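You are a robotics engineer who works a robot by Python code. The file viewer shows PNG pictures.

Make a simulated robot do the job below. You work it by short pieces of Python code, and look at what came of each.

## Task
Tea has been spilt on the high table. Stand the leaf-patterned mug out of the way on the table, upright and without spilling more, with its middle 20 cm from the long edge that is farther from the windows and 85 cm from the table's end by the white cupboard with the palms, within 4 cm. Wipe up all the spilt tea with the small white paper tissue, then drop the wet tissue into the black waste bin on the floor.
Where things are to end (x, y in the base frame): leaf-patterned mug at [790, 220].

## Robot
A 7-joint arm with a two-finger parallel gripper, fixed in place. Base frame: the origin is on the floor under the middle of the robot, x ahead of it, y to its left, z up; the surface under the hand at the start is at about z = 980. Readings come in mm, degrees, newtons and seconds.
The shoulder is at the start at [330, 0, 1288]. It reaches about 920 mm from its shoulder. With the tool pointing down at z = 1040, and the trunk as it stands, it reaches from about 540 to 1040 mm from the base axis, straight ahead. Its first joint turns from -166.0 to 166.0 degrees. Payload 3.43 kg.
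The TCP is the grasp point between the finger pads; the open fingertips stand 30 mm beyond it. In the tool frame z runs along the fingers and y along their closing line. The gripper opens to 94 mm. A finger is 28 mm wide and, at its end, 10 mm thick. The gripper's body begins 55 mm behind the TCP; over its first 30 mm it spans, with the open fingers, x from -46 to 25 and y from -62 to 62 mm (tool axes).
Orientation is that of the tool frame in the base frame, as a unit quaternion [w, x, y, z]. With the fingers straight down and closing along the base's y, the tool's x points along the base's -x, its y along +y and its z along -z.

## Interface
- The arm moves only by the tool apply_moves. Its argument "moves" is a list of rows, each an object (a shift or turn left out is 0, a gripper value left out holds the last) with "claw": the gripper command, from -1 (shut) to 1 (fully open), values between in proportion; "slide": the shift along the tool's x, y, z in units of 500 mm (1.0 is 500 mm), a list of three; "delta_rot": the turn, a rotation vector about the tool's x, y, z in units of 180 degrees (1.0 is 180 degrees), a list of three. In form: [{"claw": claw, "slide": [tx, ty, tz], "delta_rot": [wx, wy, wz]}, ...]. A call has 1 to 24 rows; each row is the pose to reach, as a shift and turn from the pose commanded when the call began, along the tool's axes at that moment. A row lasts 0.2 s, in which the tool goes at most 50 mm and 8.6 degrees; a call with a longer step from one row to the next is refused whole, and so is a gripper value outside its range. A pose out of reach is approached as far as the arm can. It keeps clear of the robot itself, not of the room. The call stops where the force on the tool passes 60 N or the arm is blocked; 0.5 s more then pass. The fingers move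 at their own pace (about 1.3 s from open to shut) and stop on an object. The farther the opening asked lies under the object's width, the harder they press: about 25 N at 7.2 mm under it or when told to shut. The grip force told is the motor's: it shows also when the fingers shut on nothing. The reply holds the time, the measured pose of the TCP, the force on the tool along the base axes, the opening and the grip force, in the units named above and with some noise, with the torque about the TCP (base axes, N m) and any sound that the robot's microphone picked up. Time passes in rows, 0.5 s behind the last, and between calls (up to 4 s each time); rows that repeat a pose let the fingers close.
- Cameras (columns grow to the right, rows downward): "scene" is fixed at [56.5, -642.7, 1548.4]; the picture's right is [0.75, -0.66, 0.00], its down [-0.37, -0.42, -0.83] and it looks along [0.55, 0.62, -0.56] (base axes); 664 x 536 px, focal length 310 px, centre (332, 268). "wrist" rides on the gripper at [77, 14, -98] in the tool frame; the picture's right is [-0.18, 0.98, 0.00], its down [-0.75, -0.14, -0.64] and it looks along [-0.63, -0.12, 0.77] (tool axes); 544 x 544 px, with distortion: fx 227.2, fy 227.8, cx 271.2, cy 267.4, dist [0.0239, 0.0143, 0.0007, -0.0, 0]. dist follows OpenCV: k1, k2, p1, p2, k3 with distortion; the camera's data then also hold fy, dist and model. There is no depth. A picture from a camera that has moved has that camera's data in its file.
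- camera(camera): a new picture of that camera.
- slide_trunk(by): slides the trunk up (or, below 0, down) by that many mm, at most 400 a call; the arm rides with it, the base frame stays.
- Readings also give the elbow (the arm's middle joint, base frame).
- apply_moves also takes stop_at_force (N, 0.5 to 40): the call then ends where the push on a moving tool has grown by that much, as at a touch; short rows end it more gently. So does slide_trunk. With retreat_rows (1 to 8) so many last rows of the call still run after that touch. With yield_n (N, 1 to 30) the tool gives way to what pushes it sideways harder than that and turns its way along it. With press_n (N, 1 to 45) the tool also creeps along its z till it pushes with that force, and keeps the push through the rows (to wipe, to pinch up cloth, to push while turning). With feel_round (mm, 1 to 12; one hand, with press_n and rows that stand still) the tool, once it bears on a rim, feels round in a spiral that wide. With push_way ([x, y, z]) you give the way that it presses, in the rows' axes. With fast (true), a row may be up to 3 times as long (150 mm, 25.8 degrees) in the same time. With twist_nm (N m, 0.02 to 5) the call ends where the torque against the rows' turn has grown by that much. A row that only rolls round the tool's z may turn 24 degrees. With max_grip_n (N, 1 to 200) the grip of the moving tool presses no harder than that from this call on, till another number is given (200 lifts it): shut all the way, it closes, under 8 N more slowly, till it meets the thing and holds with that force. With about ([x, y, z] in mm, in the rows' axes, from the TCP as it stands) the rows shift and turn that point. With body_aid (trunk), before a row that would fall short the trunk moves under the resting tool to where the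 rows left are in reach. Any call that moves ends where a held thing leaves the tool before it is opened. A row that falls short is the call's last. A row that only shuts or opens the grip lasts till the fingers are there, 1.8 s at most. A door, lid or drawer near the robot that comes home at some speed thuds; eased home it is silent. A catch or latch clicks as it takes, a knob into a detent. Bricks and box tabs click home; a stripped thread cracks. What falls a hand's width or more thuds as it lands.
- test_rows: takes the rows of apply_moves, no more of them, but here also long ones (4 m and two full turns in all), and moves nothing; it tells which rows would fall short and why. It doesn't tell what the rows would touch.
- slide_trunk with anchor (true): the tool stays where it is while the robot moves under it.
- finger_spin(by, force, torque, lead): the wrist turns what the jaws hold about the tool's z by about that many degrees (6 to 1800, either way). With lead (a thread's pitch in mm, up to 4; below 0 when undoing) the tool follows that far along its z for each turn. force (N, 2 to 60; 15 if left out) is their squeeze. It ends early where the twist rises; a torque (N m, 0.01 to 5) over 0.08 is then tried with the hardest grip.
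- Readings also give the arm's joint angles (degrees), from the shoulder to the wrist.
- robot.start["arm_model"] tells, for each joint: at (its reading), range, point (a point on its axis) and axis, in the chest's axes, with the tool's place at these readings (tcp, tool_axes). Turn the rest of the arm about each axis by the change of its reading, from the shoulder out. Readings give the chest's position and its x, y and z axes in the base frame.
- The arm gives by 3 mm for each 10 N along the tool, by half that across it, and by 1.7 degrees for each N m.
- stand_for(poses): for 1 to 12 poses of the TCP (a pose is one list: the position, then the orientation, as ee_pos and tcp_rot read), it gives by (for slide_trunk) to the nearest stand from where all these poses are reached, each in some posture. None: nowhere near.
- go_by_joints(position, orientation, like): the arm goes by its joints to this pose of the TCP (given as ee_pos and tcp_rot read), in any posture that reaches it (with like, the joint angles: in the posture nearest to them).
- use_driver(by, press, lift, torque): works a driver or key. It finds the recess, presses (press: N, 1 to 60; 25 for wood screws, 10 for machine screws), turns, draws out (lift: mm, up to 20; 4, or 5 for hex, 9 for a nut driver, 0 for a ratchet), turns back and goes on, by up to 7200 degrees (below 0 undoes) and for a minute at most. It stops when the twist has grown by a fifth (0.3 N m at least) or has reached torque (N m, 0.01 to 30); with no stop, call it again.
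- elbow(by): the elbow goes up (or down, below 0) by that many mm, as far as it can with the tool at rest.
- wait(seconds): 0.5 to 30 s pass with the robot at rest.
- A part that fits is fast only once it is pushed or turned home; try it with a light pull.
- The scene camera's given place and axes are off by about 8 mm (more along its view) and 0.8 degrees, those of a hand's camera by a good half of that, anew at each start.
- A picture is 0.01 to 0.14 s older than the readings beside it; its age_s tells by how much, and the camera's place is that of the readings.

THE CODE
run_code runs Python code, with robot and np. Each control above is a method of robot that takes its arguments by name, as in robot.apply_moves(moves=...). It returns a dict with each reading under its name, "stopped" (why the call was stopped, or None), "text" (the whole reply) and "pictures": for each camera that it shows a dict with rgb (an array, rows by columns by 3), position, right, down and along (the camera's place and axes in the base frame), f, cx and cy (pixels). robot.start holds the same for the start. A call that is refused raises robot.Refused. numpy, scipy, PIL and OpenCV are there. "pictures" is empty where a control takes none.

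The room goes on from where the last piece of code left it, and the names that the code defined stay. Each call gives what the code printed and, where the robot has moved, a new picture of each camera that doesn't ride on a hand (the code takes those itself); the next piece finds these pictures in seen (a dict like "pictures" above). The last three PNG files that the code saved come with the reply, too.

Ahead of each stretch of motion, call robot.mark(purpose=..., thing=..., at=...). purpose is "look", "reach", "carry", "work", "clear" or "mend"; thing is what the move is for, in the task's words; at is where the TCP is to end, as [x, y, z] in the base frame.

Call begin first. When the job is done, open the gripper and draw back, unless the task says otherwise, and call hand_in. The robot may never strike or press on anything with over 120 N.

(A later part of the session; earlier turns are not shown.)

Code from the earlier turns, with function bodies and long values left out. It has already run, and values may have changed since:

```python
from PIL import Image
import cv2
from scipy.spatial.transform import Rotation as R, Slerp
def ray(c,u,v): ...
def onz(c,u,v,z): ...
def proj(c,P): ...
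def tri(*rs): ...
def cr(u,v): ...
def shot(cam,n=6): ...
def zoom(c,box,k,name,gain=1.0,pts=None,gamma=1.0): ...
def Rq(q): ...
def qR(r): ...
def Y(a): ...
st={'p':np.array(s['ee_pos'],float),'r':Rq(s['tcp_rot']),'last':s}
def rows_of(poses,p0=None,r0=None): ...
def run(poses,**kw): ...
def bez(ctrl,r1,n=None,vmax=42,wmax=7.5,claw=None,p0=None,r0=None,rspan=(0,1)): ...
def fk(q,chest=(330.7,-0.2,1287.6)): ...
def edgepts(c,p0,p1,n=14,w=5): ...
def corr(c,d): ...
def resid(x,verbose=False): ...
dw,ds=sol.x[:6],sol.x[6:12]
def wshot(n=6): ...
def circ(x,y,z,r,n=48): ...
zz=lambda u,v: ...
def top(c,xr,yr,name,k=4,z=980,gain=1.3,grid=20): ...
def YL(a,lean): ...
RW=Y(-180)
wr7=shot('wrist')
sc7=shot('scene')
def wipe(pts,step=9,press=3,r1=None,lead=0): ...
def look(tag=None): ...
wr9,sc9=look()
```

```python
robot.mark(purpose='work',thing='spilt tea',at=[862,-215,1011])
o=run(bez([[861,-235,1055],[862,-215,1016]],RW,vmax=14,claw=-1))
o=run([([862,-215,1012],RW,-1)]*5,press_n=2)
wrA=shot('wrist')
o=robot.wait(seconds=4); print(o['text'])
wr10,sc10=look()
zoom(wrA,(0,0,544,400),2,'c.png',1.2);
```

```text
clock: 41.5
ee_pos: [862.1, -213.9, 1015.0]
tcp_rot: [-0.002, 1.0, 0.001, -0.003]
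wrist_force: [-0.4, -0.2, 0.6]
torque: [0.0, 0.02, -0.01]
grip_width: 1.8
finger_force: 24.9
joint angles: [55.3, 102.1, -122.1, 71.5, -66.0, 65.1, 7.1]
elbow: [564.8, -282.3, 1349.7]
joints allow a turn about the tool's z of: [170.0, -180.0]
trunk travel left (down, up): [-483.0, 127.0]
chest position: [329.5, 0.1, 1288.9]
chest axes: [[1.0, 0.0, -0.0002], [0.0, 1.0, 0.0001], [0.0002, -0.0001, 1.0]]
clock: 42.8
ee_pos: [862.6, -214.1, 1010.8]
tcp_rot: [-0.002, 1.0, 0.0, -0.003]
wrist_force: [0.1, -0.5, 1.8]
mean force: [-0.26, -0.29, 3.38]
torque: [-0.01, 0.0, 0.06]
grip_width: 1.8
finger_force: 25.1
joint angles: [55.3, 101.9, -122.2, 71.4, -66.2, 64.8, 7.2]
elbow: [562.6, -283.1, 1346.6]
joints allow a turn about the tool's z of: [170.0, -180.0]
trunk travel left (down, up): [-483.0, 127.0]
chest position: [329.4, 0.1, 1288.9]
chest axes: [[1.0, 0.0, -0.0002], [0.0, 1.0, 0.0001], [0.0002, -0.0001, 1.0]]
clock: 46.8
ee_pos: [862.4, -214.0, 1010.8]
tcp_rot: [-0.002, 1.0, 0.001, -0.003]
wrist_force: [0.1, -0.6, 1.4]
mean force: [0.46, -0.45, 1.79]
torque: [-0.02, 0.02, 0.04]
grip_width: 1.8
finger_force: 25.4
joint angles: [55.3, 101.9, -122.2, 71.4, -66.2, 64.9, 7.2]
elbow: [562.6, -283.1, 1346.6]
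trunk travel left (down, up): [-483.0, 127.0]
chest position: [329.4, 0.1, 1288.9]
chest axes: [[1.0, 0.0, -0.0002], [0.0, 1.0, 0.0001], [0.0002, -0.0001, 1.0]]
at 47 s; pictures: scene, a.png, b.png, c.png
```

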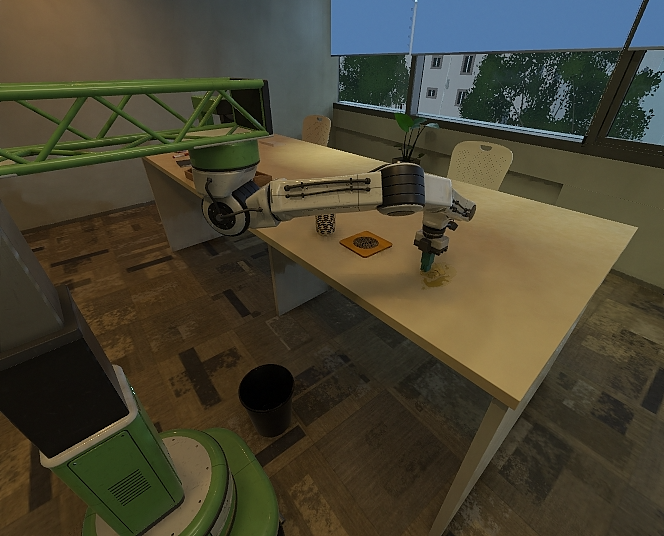

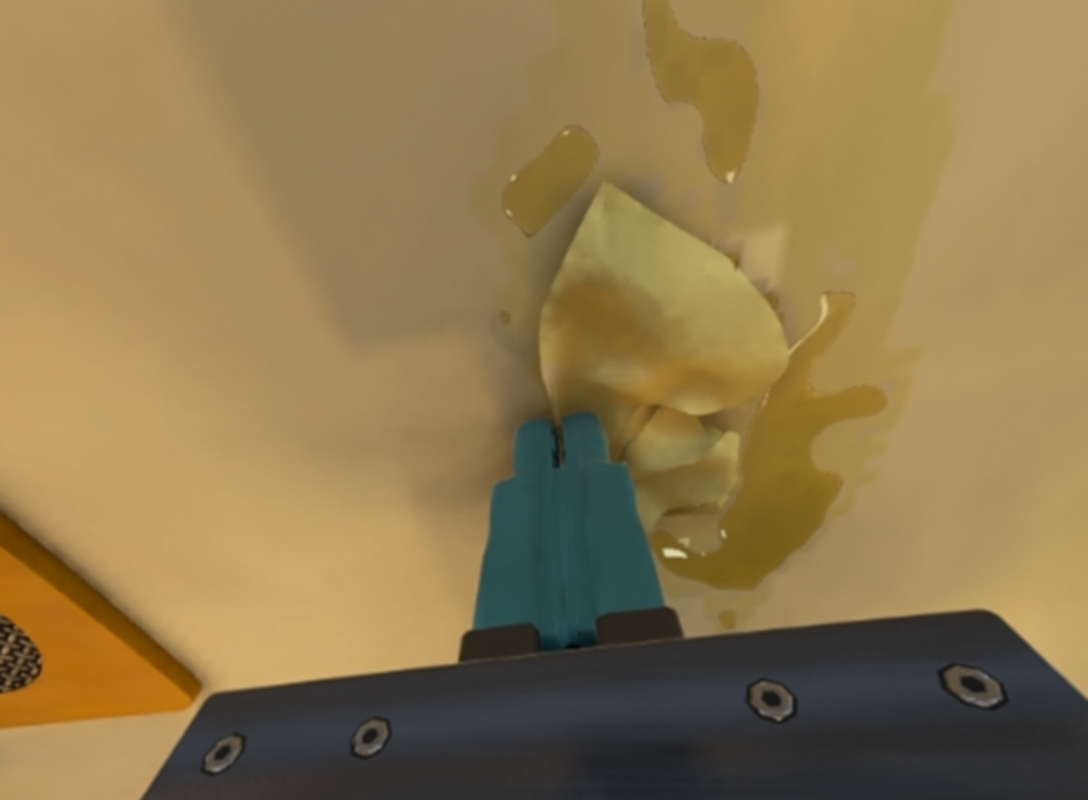

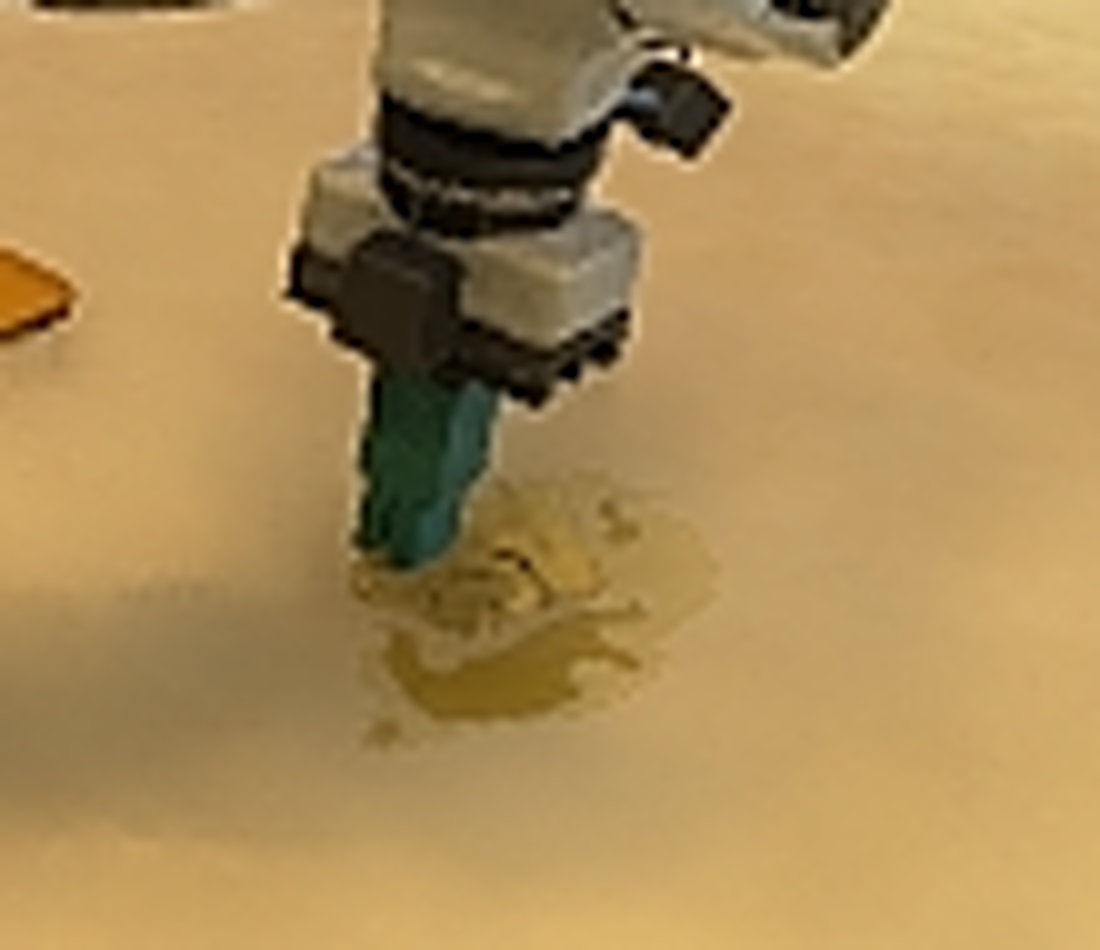

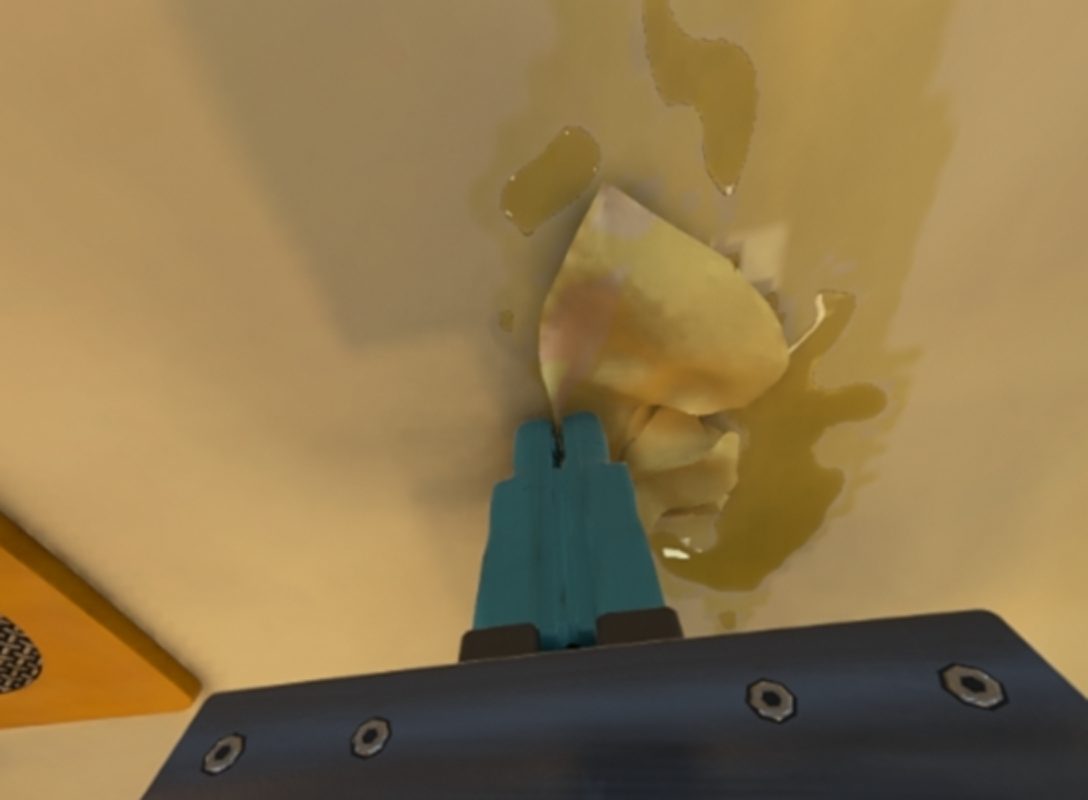

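```python
import io,contextlib
def brief(o): print({k:o.get(k) for k in ('clock','ee_pos','wrist_force','grip_width','stopped','elbow','joint angles')})
def quiet(f,*a,**k):
    with contextlib.redirect_stdout(io.StringIO()): o=f(*a,**k)
    brief(o); return o
robot.mark(purpose='work',thing='spilt tea',at=[800,-265,1011])
o=quiet(wipe,[(830,-222),(805,-238),(797,-252),(800,-265)],step=4,press=2)
wr11,sc11=look()
```

```text
{'clock': 52.0, 'ee_pos': [798.5, -266.2, 1013.2], 'wrist_force': [-0.8, 0.5, 1.8], 'grip_width': 1.7, 'stopped': None, 'elbow': [504.2, -321.7, 1356.3], 'joint angles': [66.2, 104.3, -122.3, 80.9, -68.4, 61.8, 5.0]}
at 52 s; pictures: scene, a.png, b.png, c.png
```

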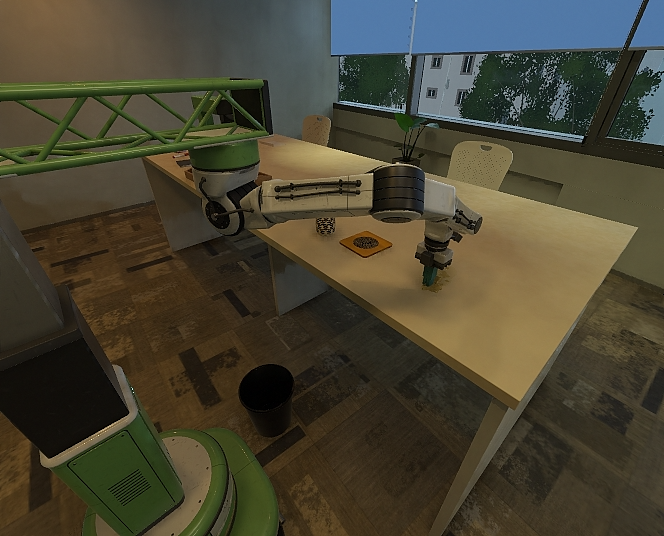

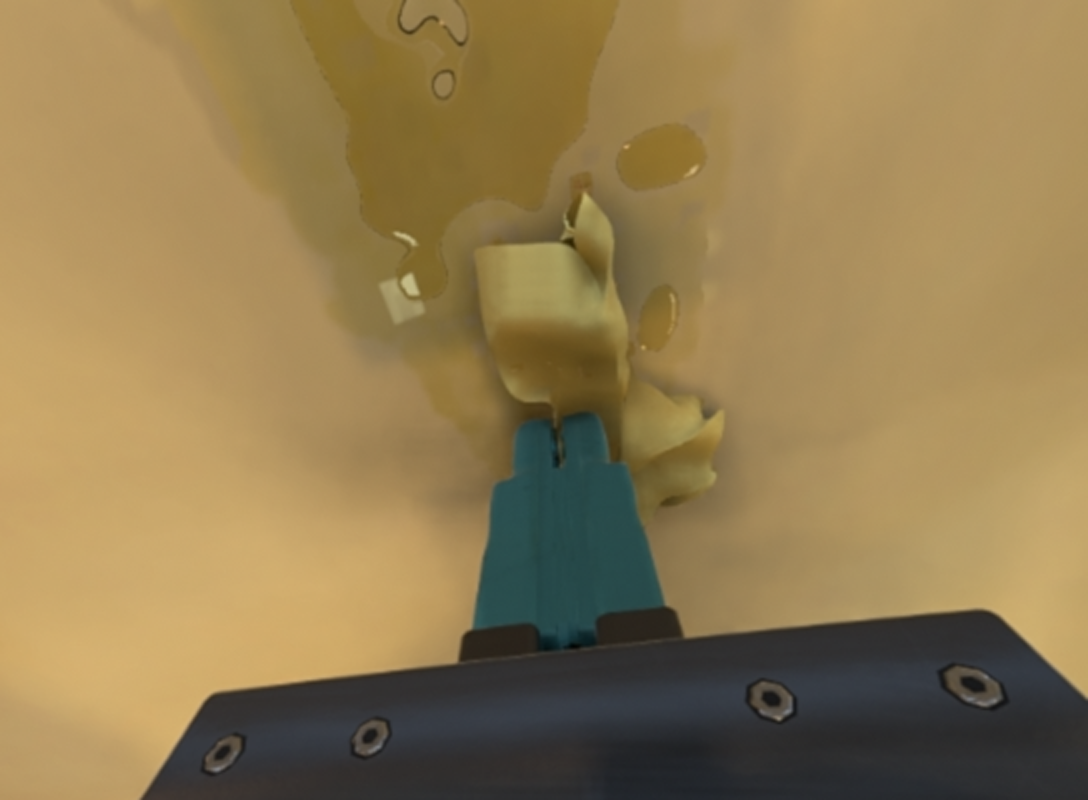

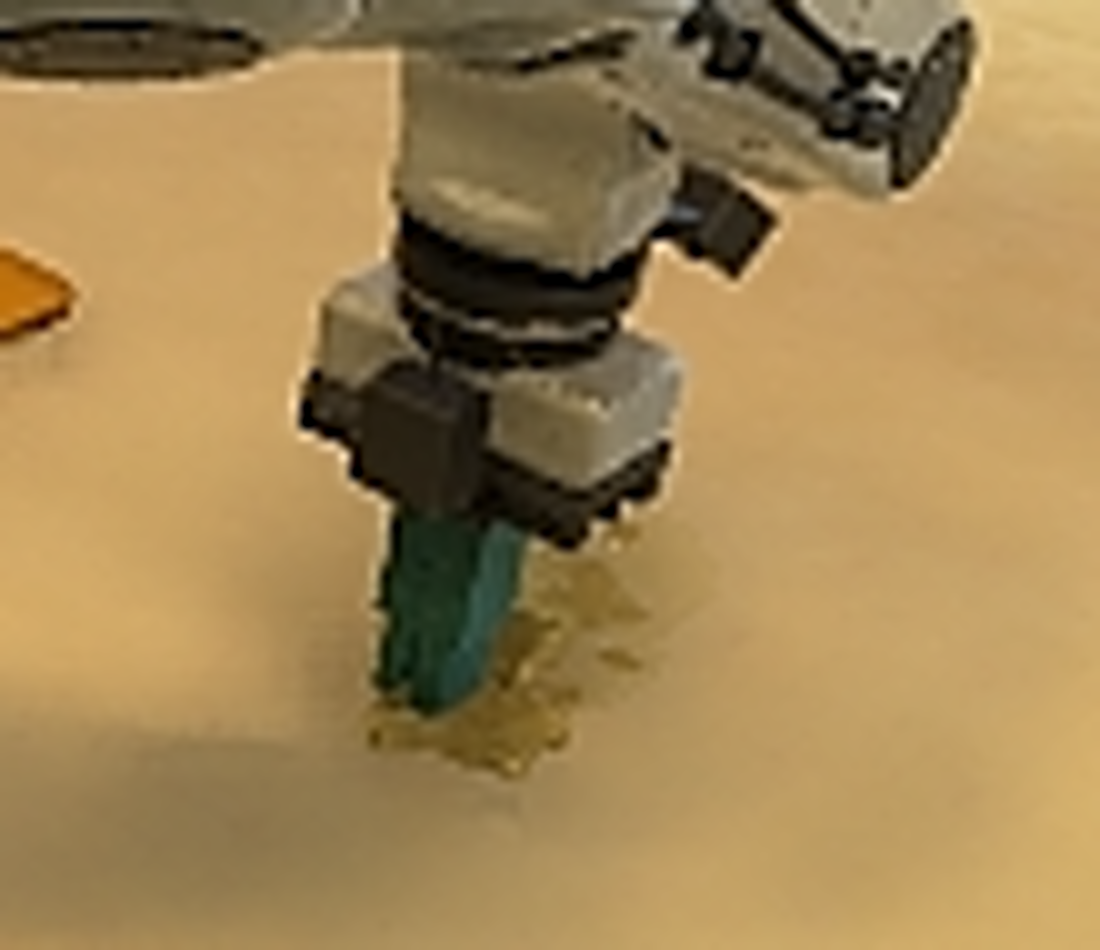

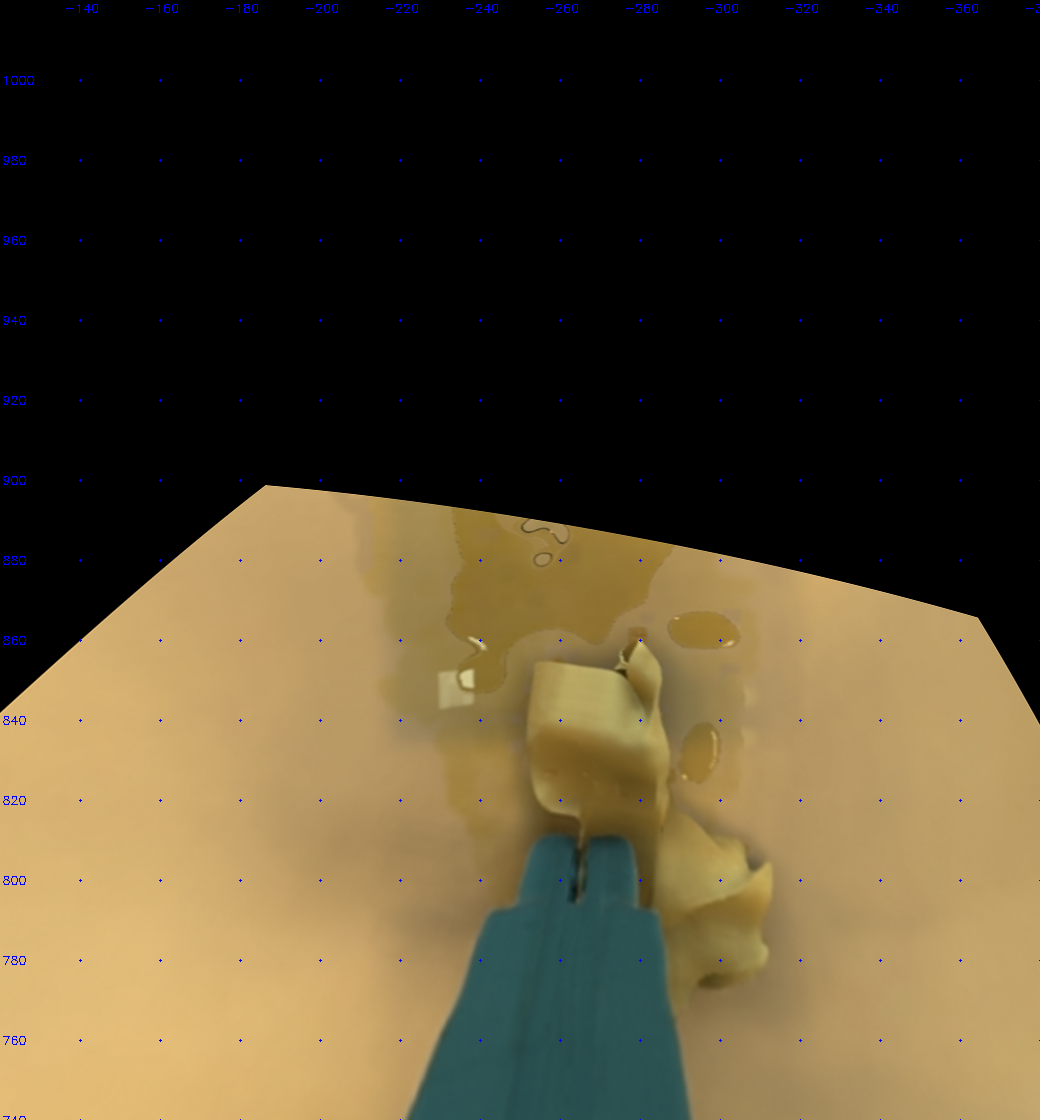

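```python
robot.mark(purpose='work',thing='spilt tea',at=[935,-235,1011])
o=quiet(wipe,[(820,-277),(860,-277),(900,-262),(928,-248),(935,-232)],step=4,press=2)
wr12,sc12=look()
top(corr(sc12,ds),(740,1020),(-380,-120),'c.png');
```

```text
{'clock': 60.8, 'ee_pos': [933.0, -231.6, 1011.1], 'wrist_force': [-1.5, -0.9, 2.2], 'grip_width': 1.7, 'stopped': None, 'elbow': [614.0, -241.9, 1305.0], 'joint angles': [45.1, 95.7, -121.6, 47.4, -63.4, 71.5, -3.8]}
at 61 s; pictures: scene, a.png, b.png, c.png
```

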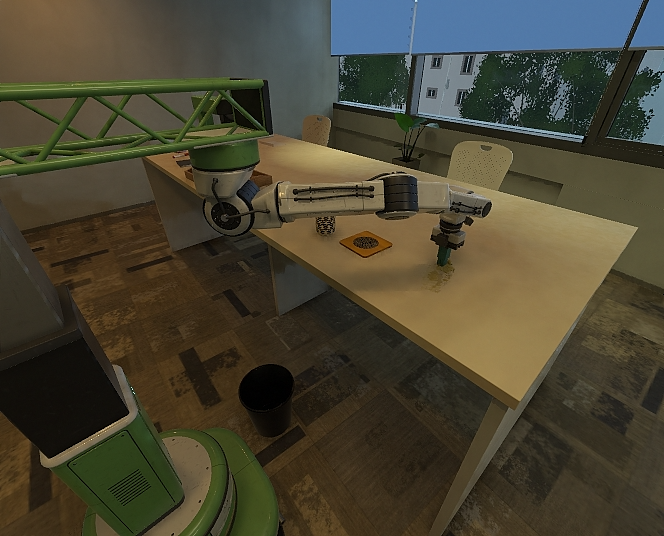

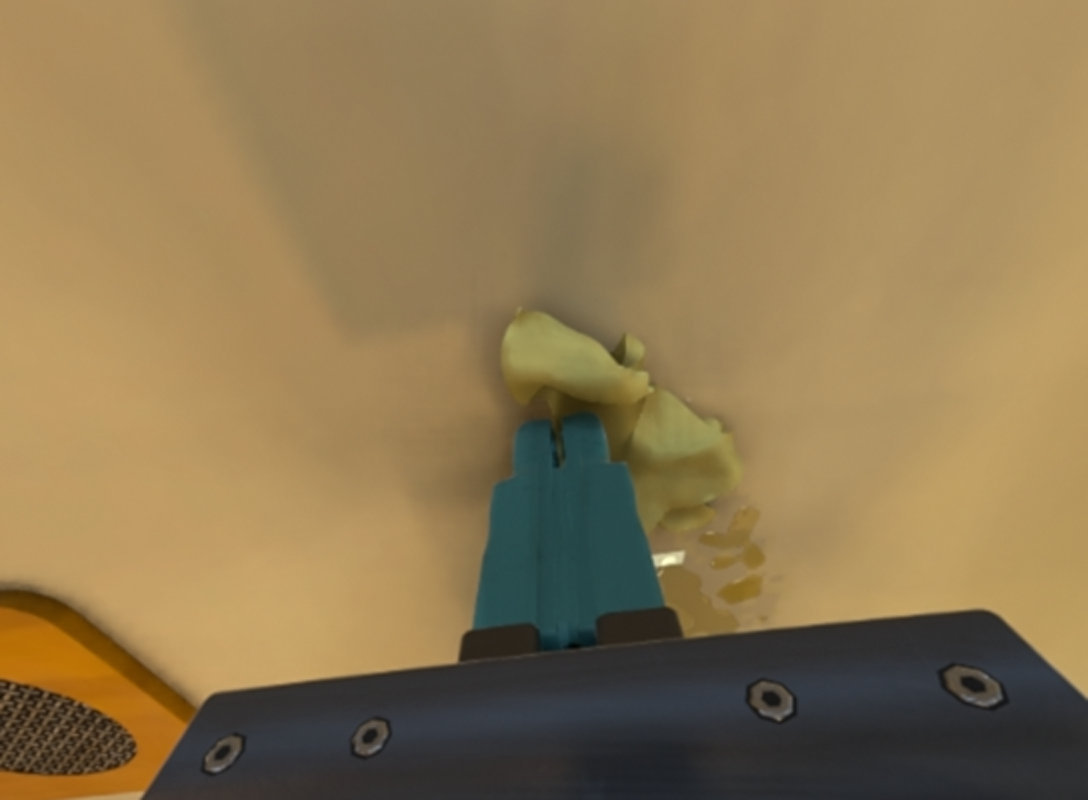

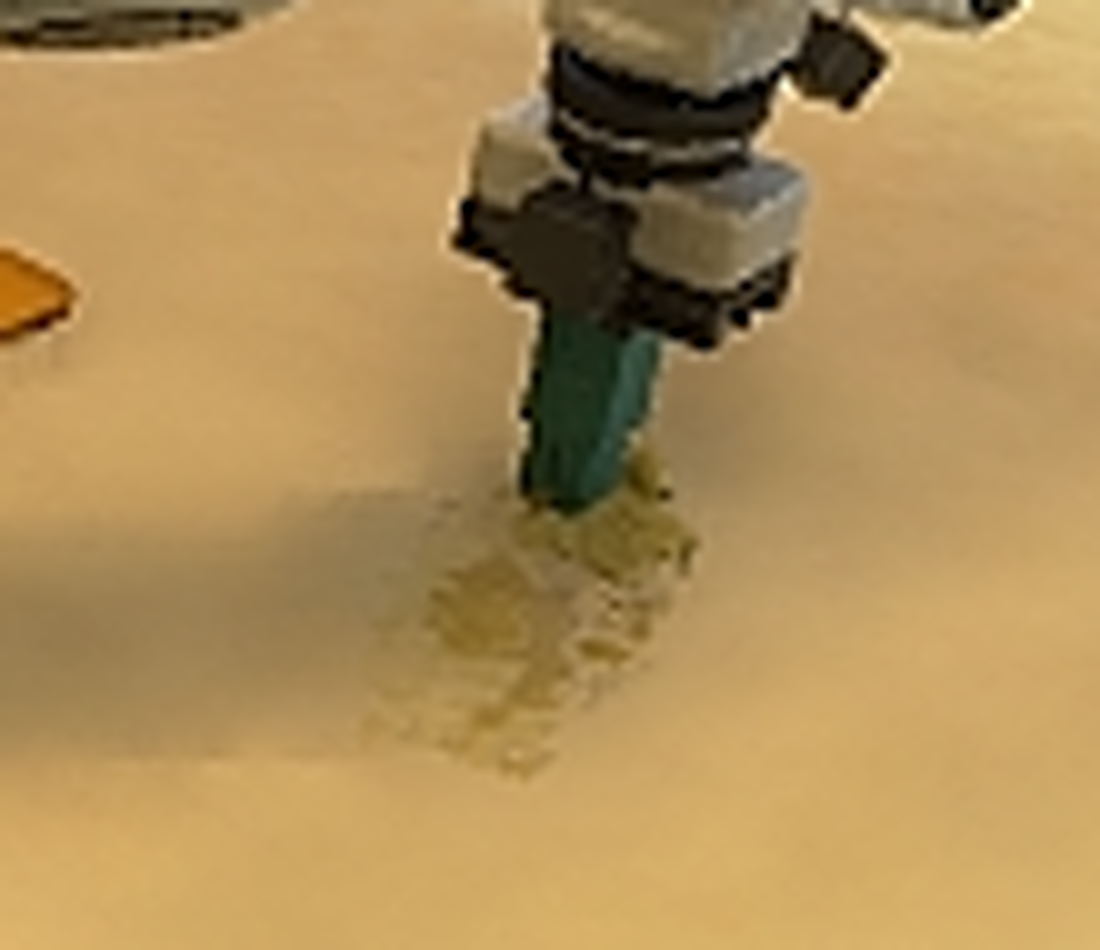

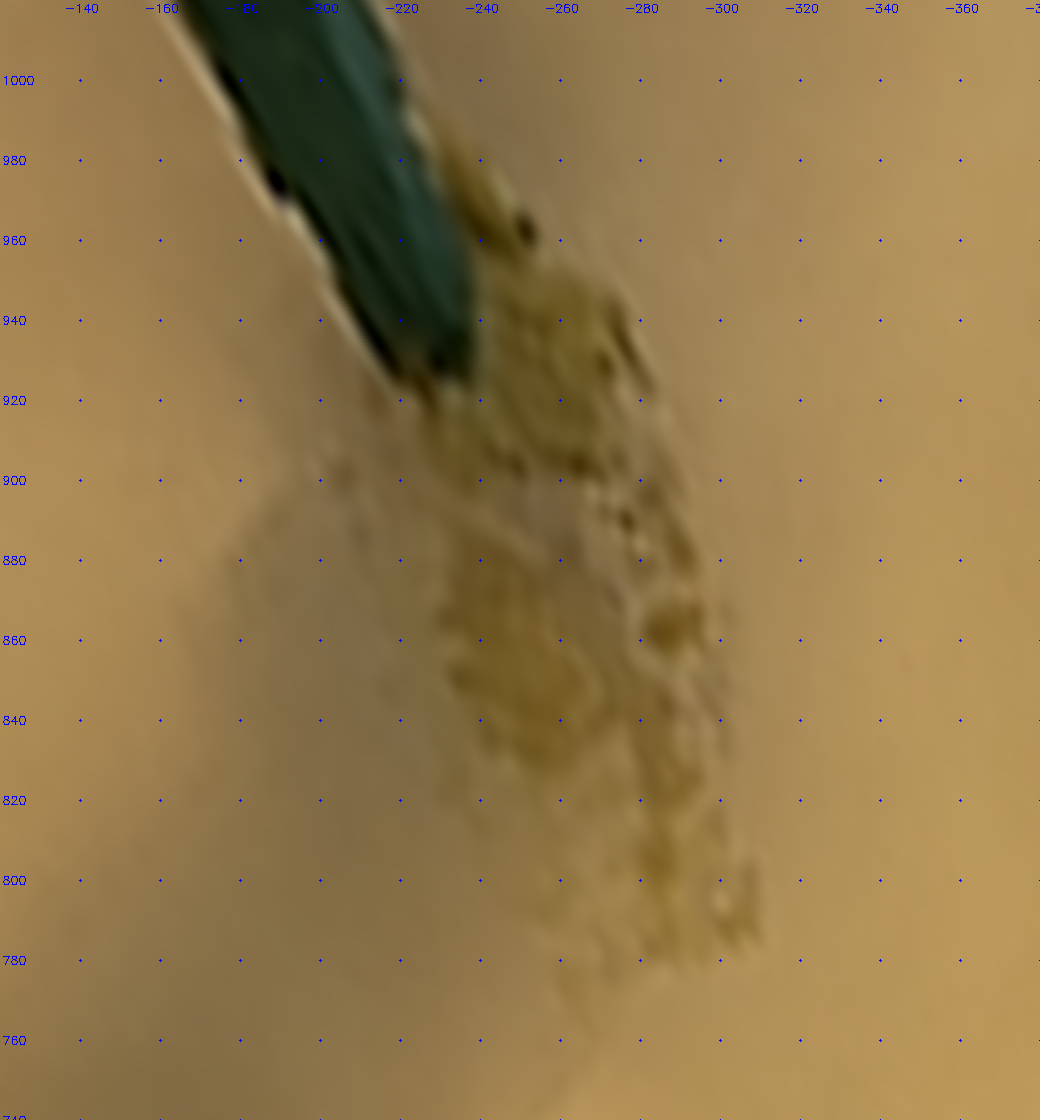

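```python
robot.mark(purpose='work',thing='spilt tea',at=[805,-240,1011])
o=quiet(wipe,[(932,-212),(920,-204),(900,-208),(875,-220),(835,-226),(805,-240)],step=3.6,press=2)
wr13,sc13=look()
```

```text
{'clock': 70.3, 'ee_pos': [807.2, -240.7, 1011.5], 'wrist_force': [1.2, 0.2, 2.7], 'grip_width': 1.6, 'stopped': None, 'elbow': [520.5, -312.9, 1358.6], 'joint angles': [64.2, 103.9, -121.4, 81.8, -69.2, 62.3, 8.4]}
at 71 s; pictures: scene, a.png, b.png, c.png
```

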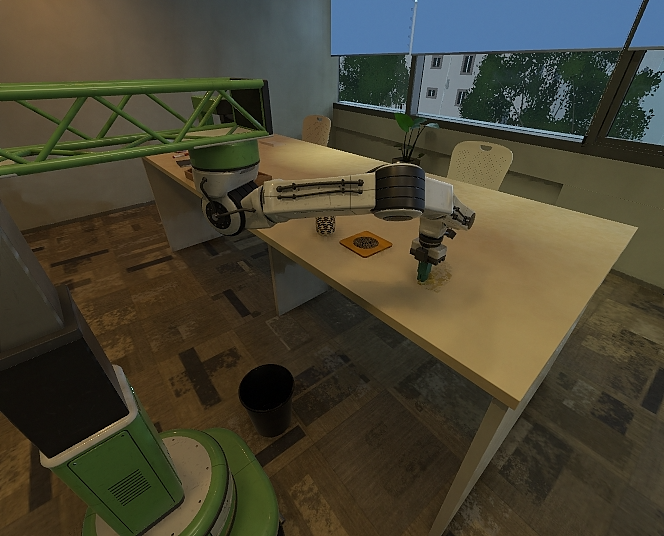

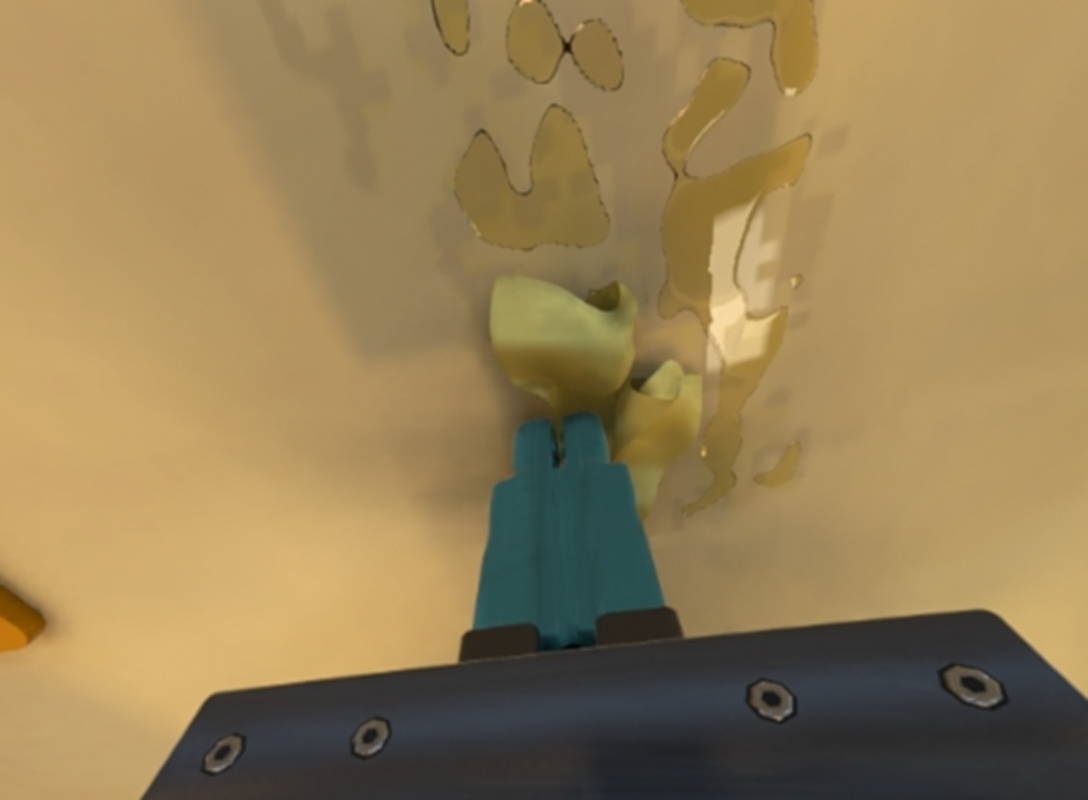

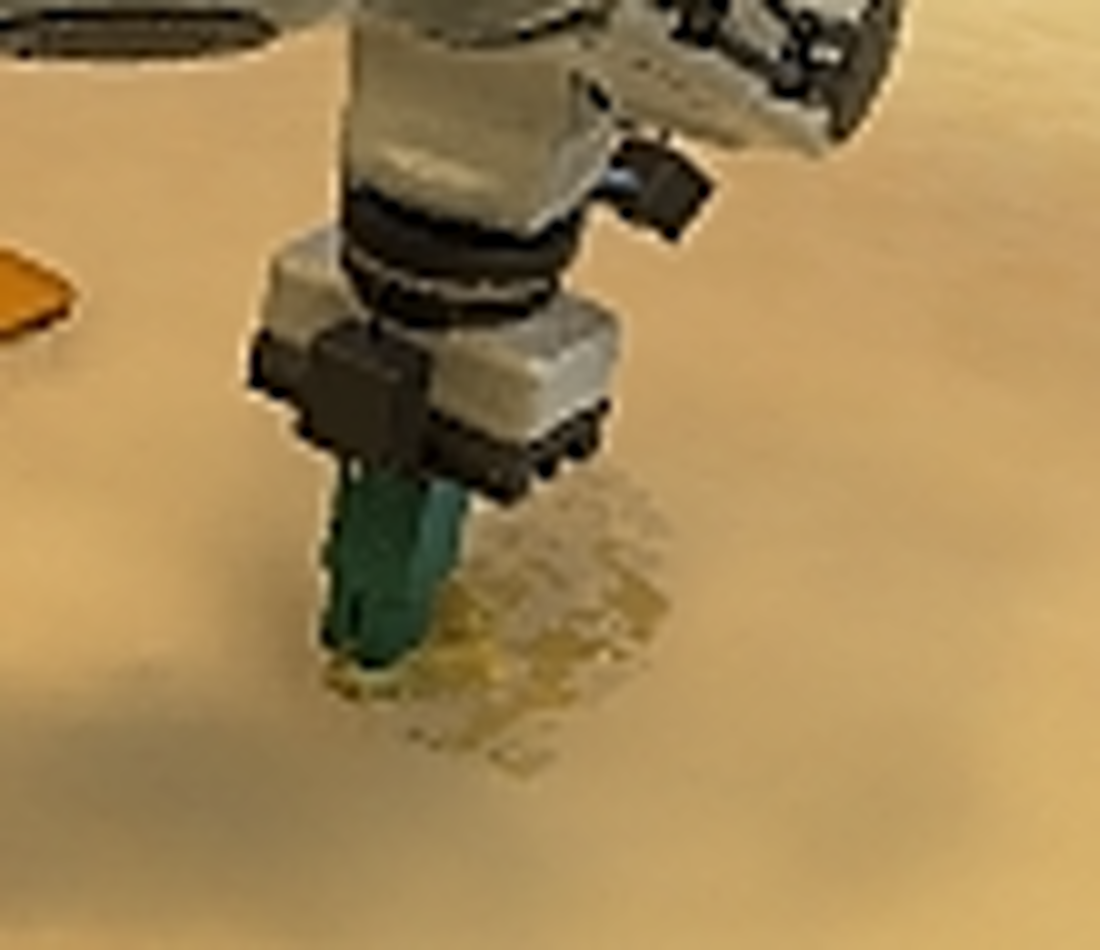

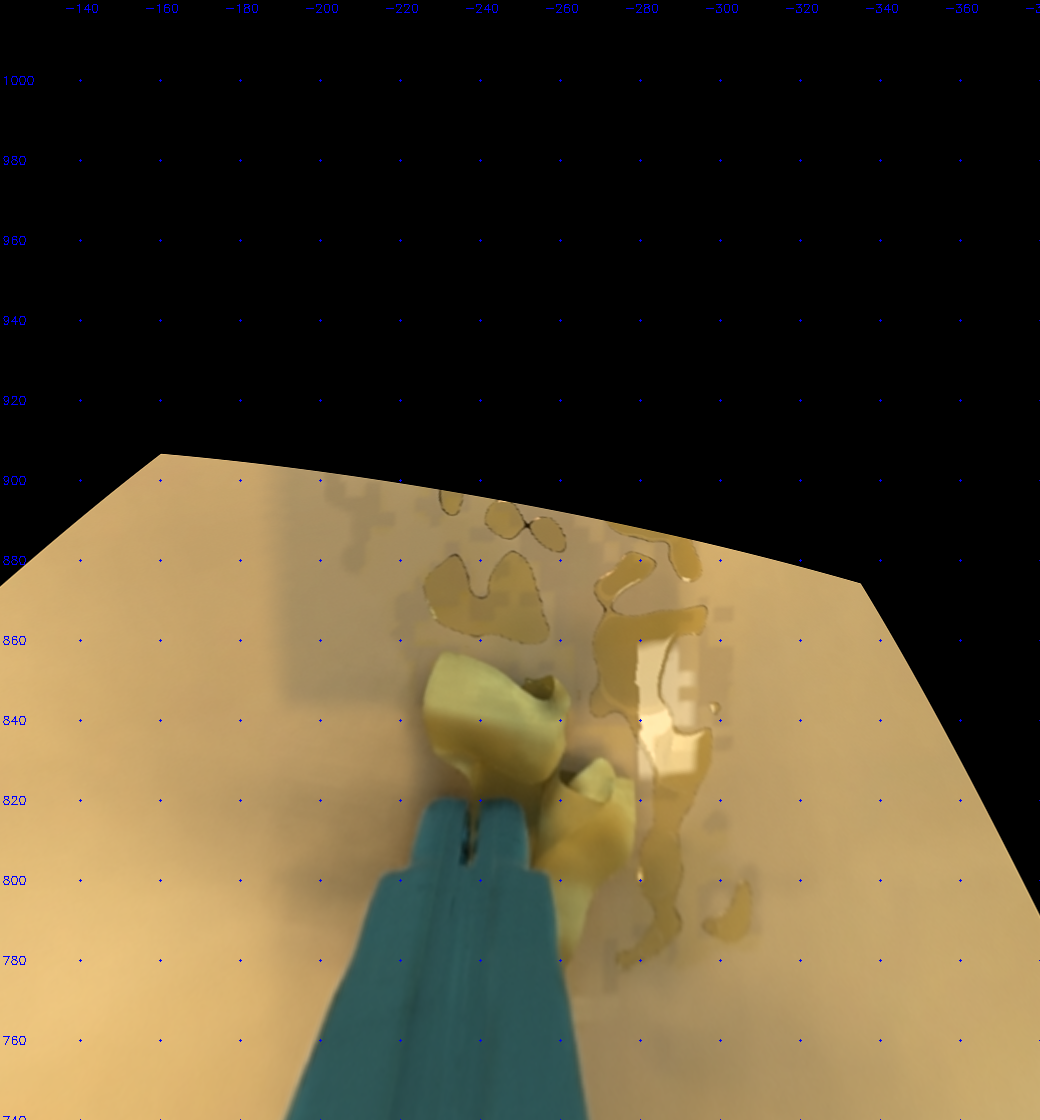

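```python
robot.mark(purpose='work',thing='spilt tea',at=[830,-238,1011])
o=quiet(wipe,[(790,-258),(785,-280),(798,-288),(850,-283),(895,-280),(918,-268)],step=3.6,press=2)
sc14=shot('scene')
o=quiet(wipe,[(922,-250),(905,-238),(830,-236)],step=3.6,press=2)
wr15,sc15=look()
zoom(sc14,(385,215,495,310),10,'a.png',1.5);
```

```text
{'clock': 82.0, 'ee_pos': [919.0, -266.8, 1011.5], 'wrist_force': [-1.6, -0.3, 3.0], 'grip_width': 1.8, 'stopped': None, 'elbow': [597.0, -259.6, 1302.5], 'joint angles': [48.9, 95.2, -120.6, 46.9, -64.0, 71.9, -7.7]}
{'clock': 89.3, 'ee_pos': [829.8, -238.0, 1012.2], 'wrist_force': [1.0, 0.9, 1.9], 'grip_width': 1.7, 'stopped': None, 'elbow': [535.6, -307.3, 1348.0], 'joint angles': [61.1, 102.3, -120.7, 76.9, -69.2, 64.0, 7.5]}
at 89 s; pictures: scene, b.png, c.png, a.png
```

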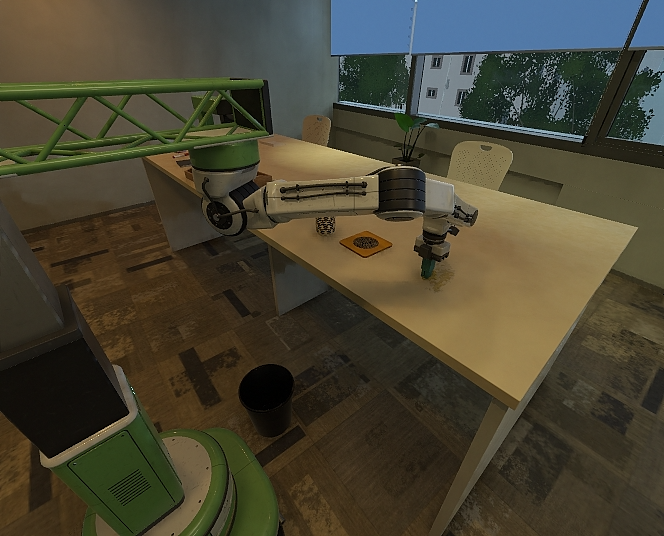

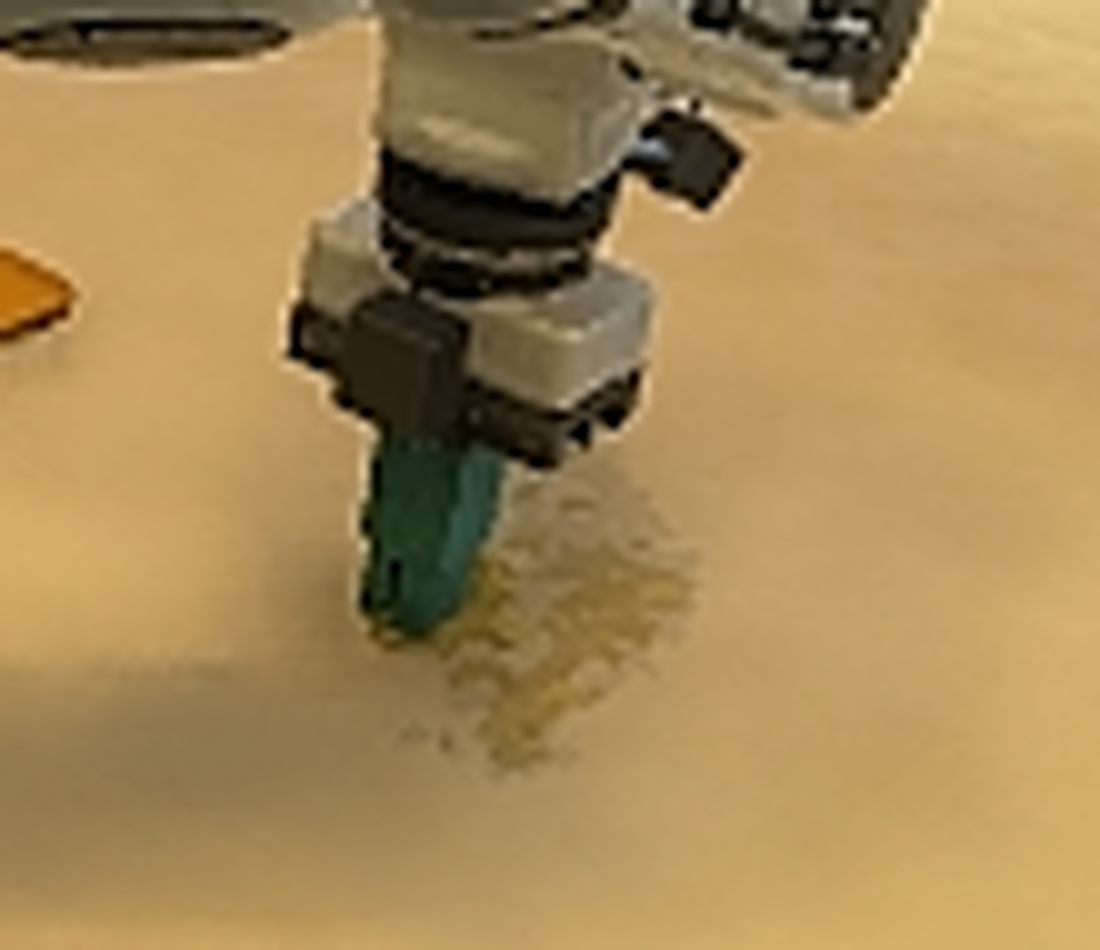

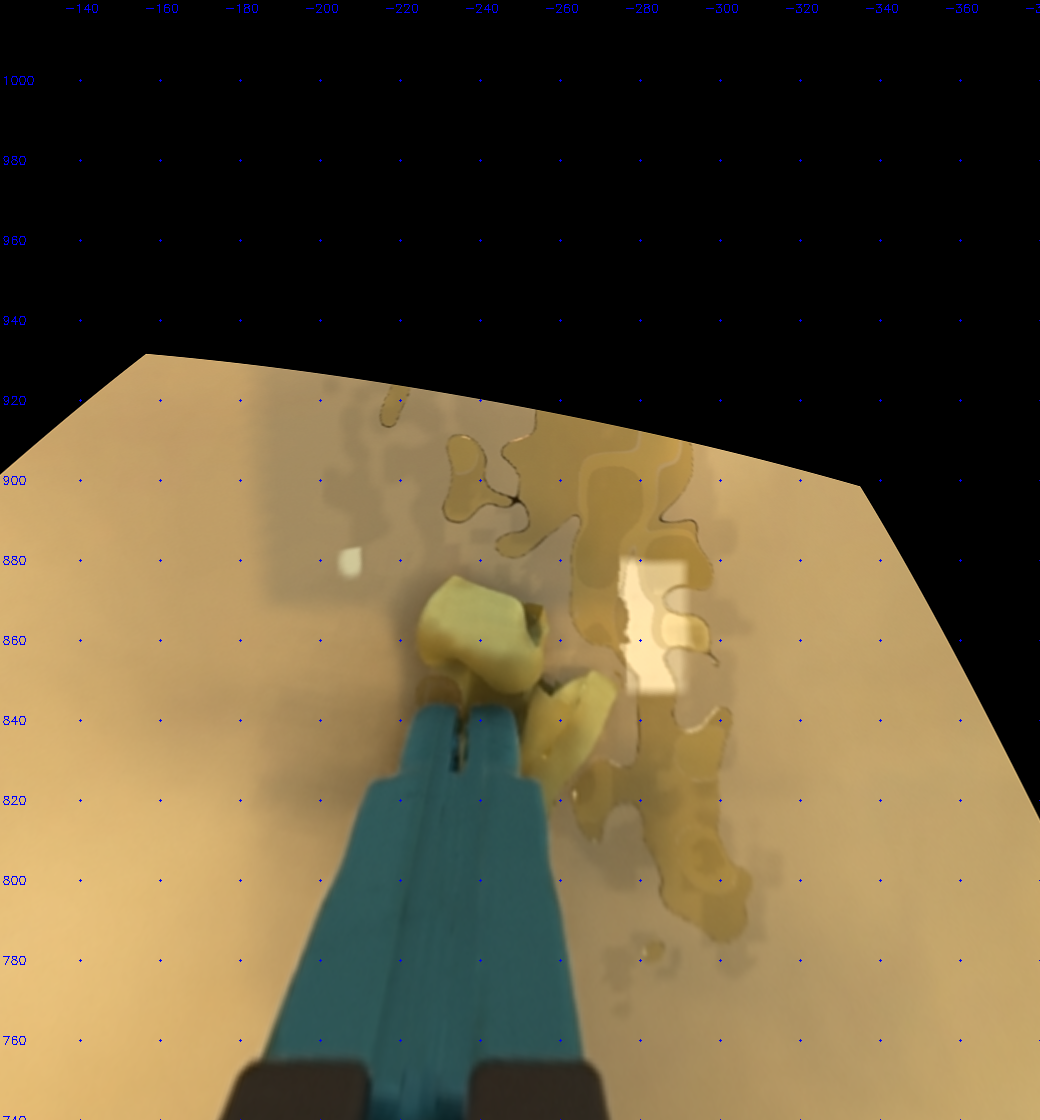

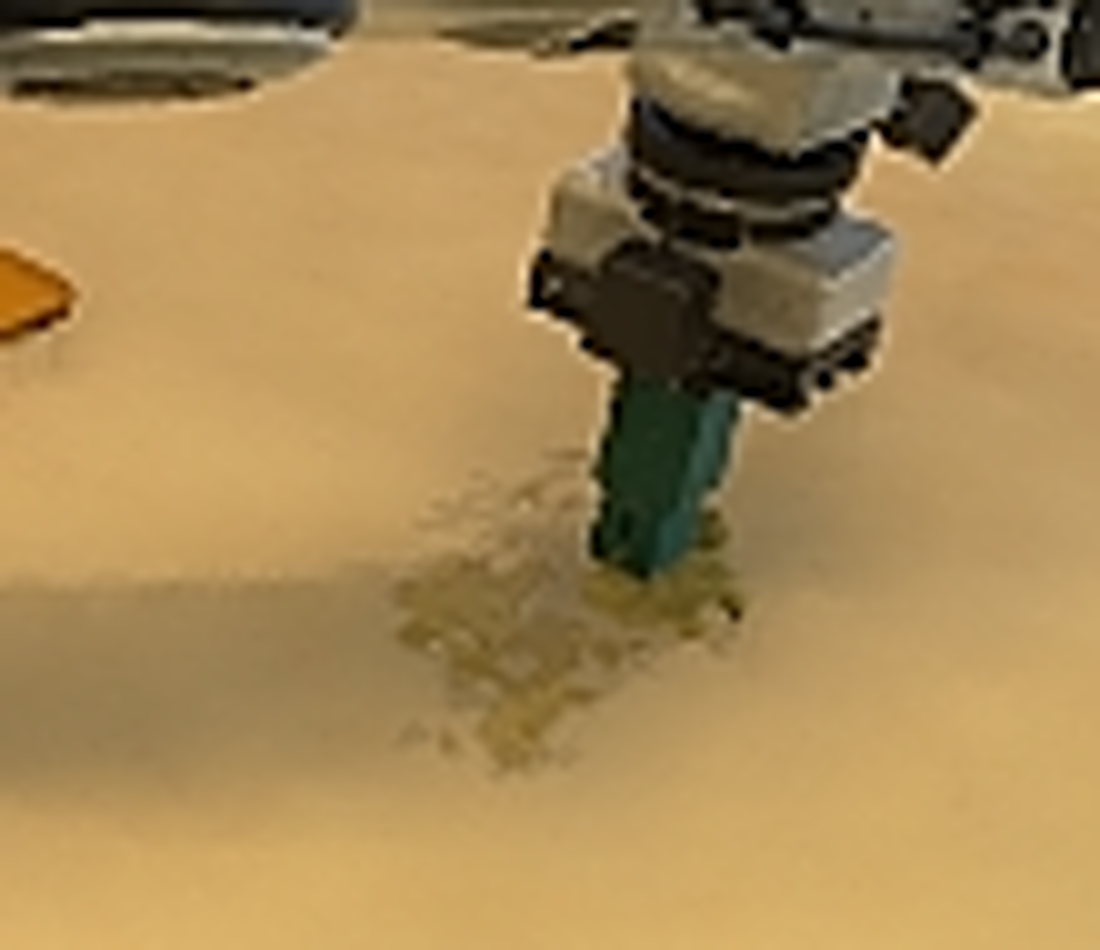

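```python
def od(c,d,xr=(750,980),yr=(-330,-180),k=2):
    im=top(corr(c,d),xr,yr,None,k=k)
    im=np.clip(im,1,255); return np.log(im[...,0]/im[...,2]),im
def panel(items,name,k=2,vmax=0.8):
    cols=[]
    for c,d in items:
        m,im=od(c,d,k=k); b=np.median(m[im[...,0]>90]) if 0 else np.percentile(m[im[...,0]>80],25)
        v=np.clip((m-b)/vmax,0,1); col=cv2.applyColorMap((v*255).astype(np.uint8),cv2.COLORMAP_TURBO)[...,::-1]
        cols.append(np.r_[np.clip(im*1.3,0,255).astype(np.uint8),col])
    Image.fromarray(np.concatenate(cols,1)).save(name)
panel([(c,ds) for c in (sc7,sc10,sc12,sc14,sc15)],'a.png',vmax=1.5)
panel([(c,dw) for c in (wr9,wr10,wr11,wr13,wr15)],'b.png',vmax=1.5)
zoom(wr15,(190,0,450,290),4,'c.png',1.3);
```

```text
at 89 s; pictures: a.png, b.png, c.png
```

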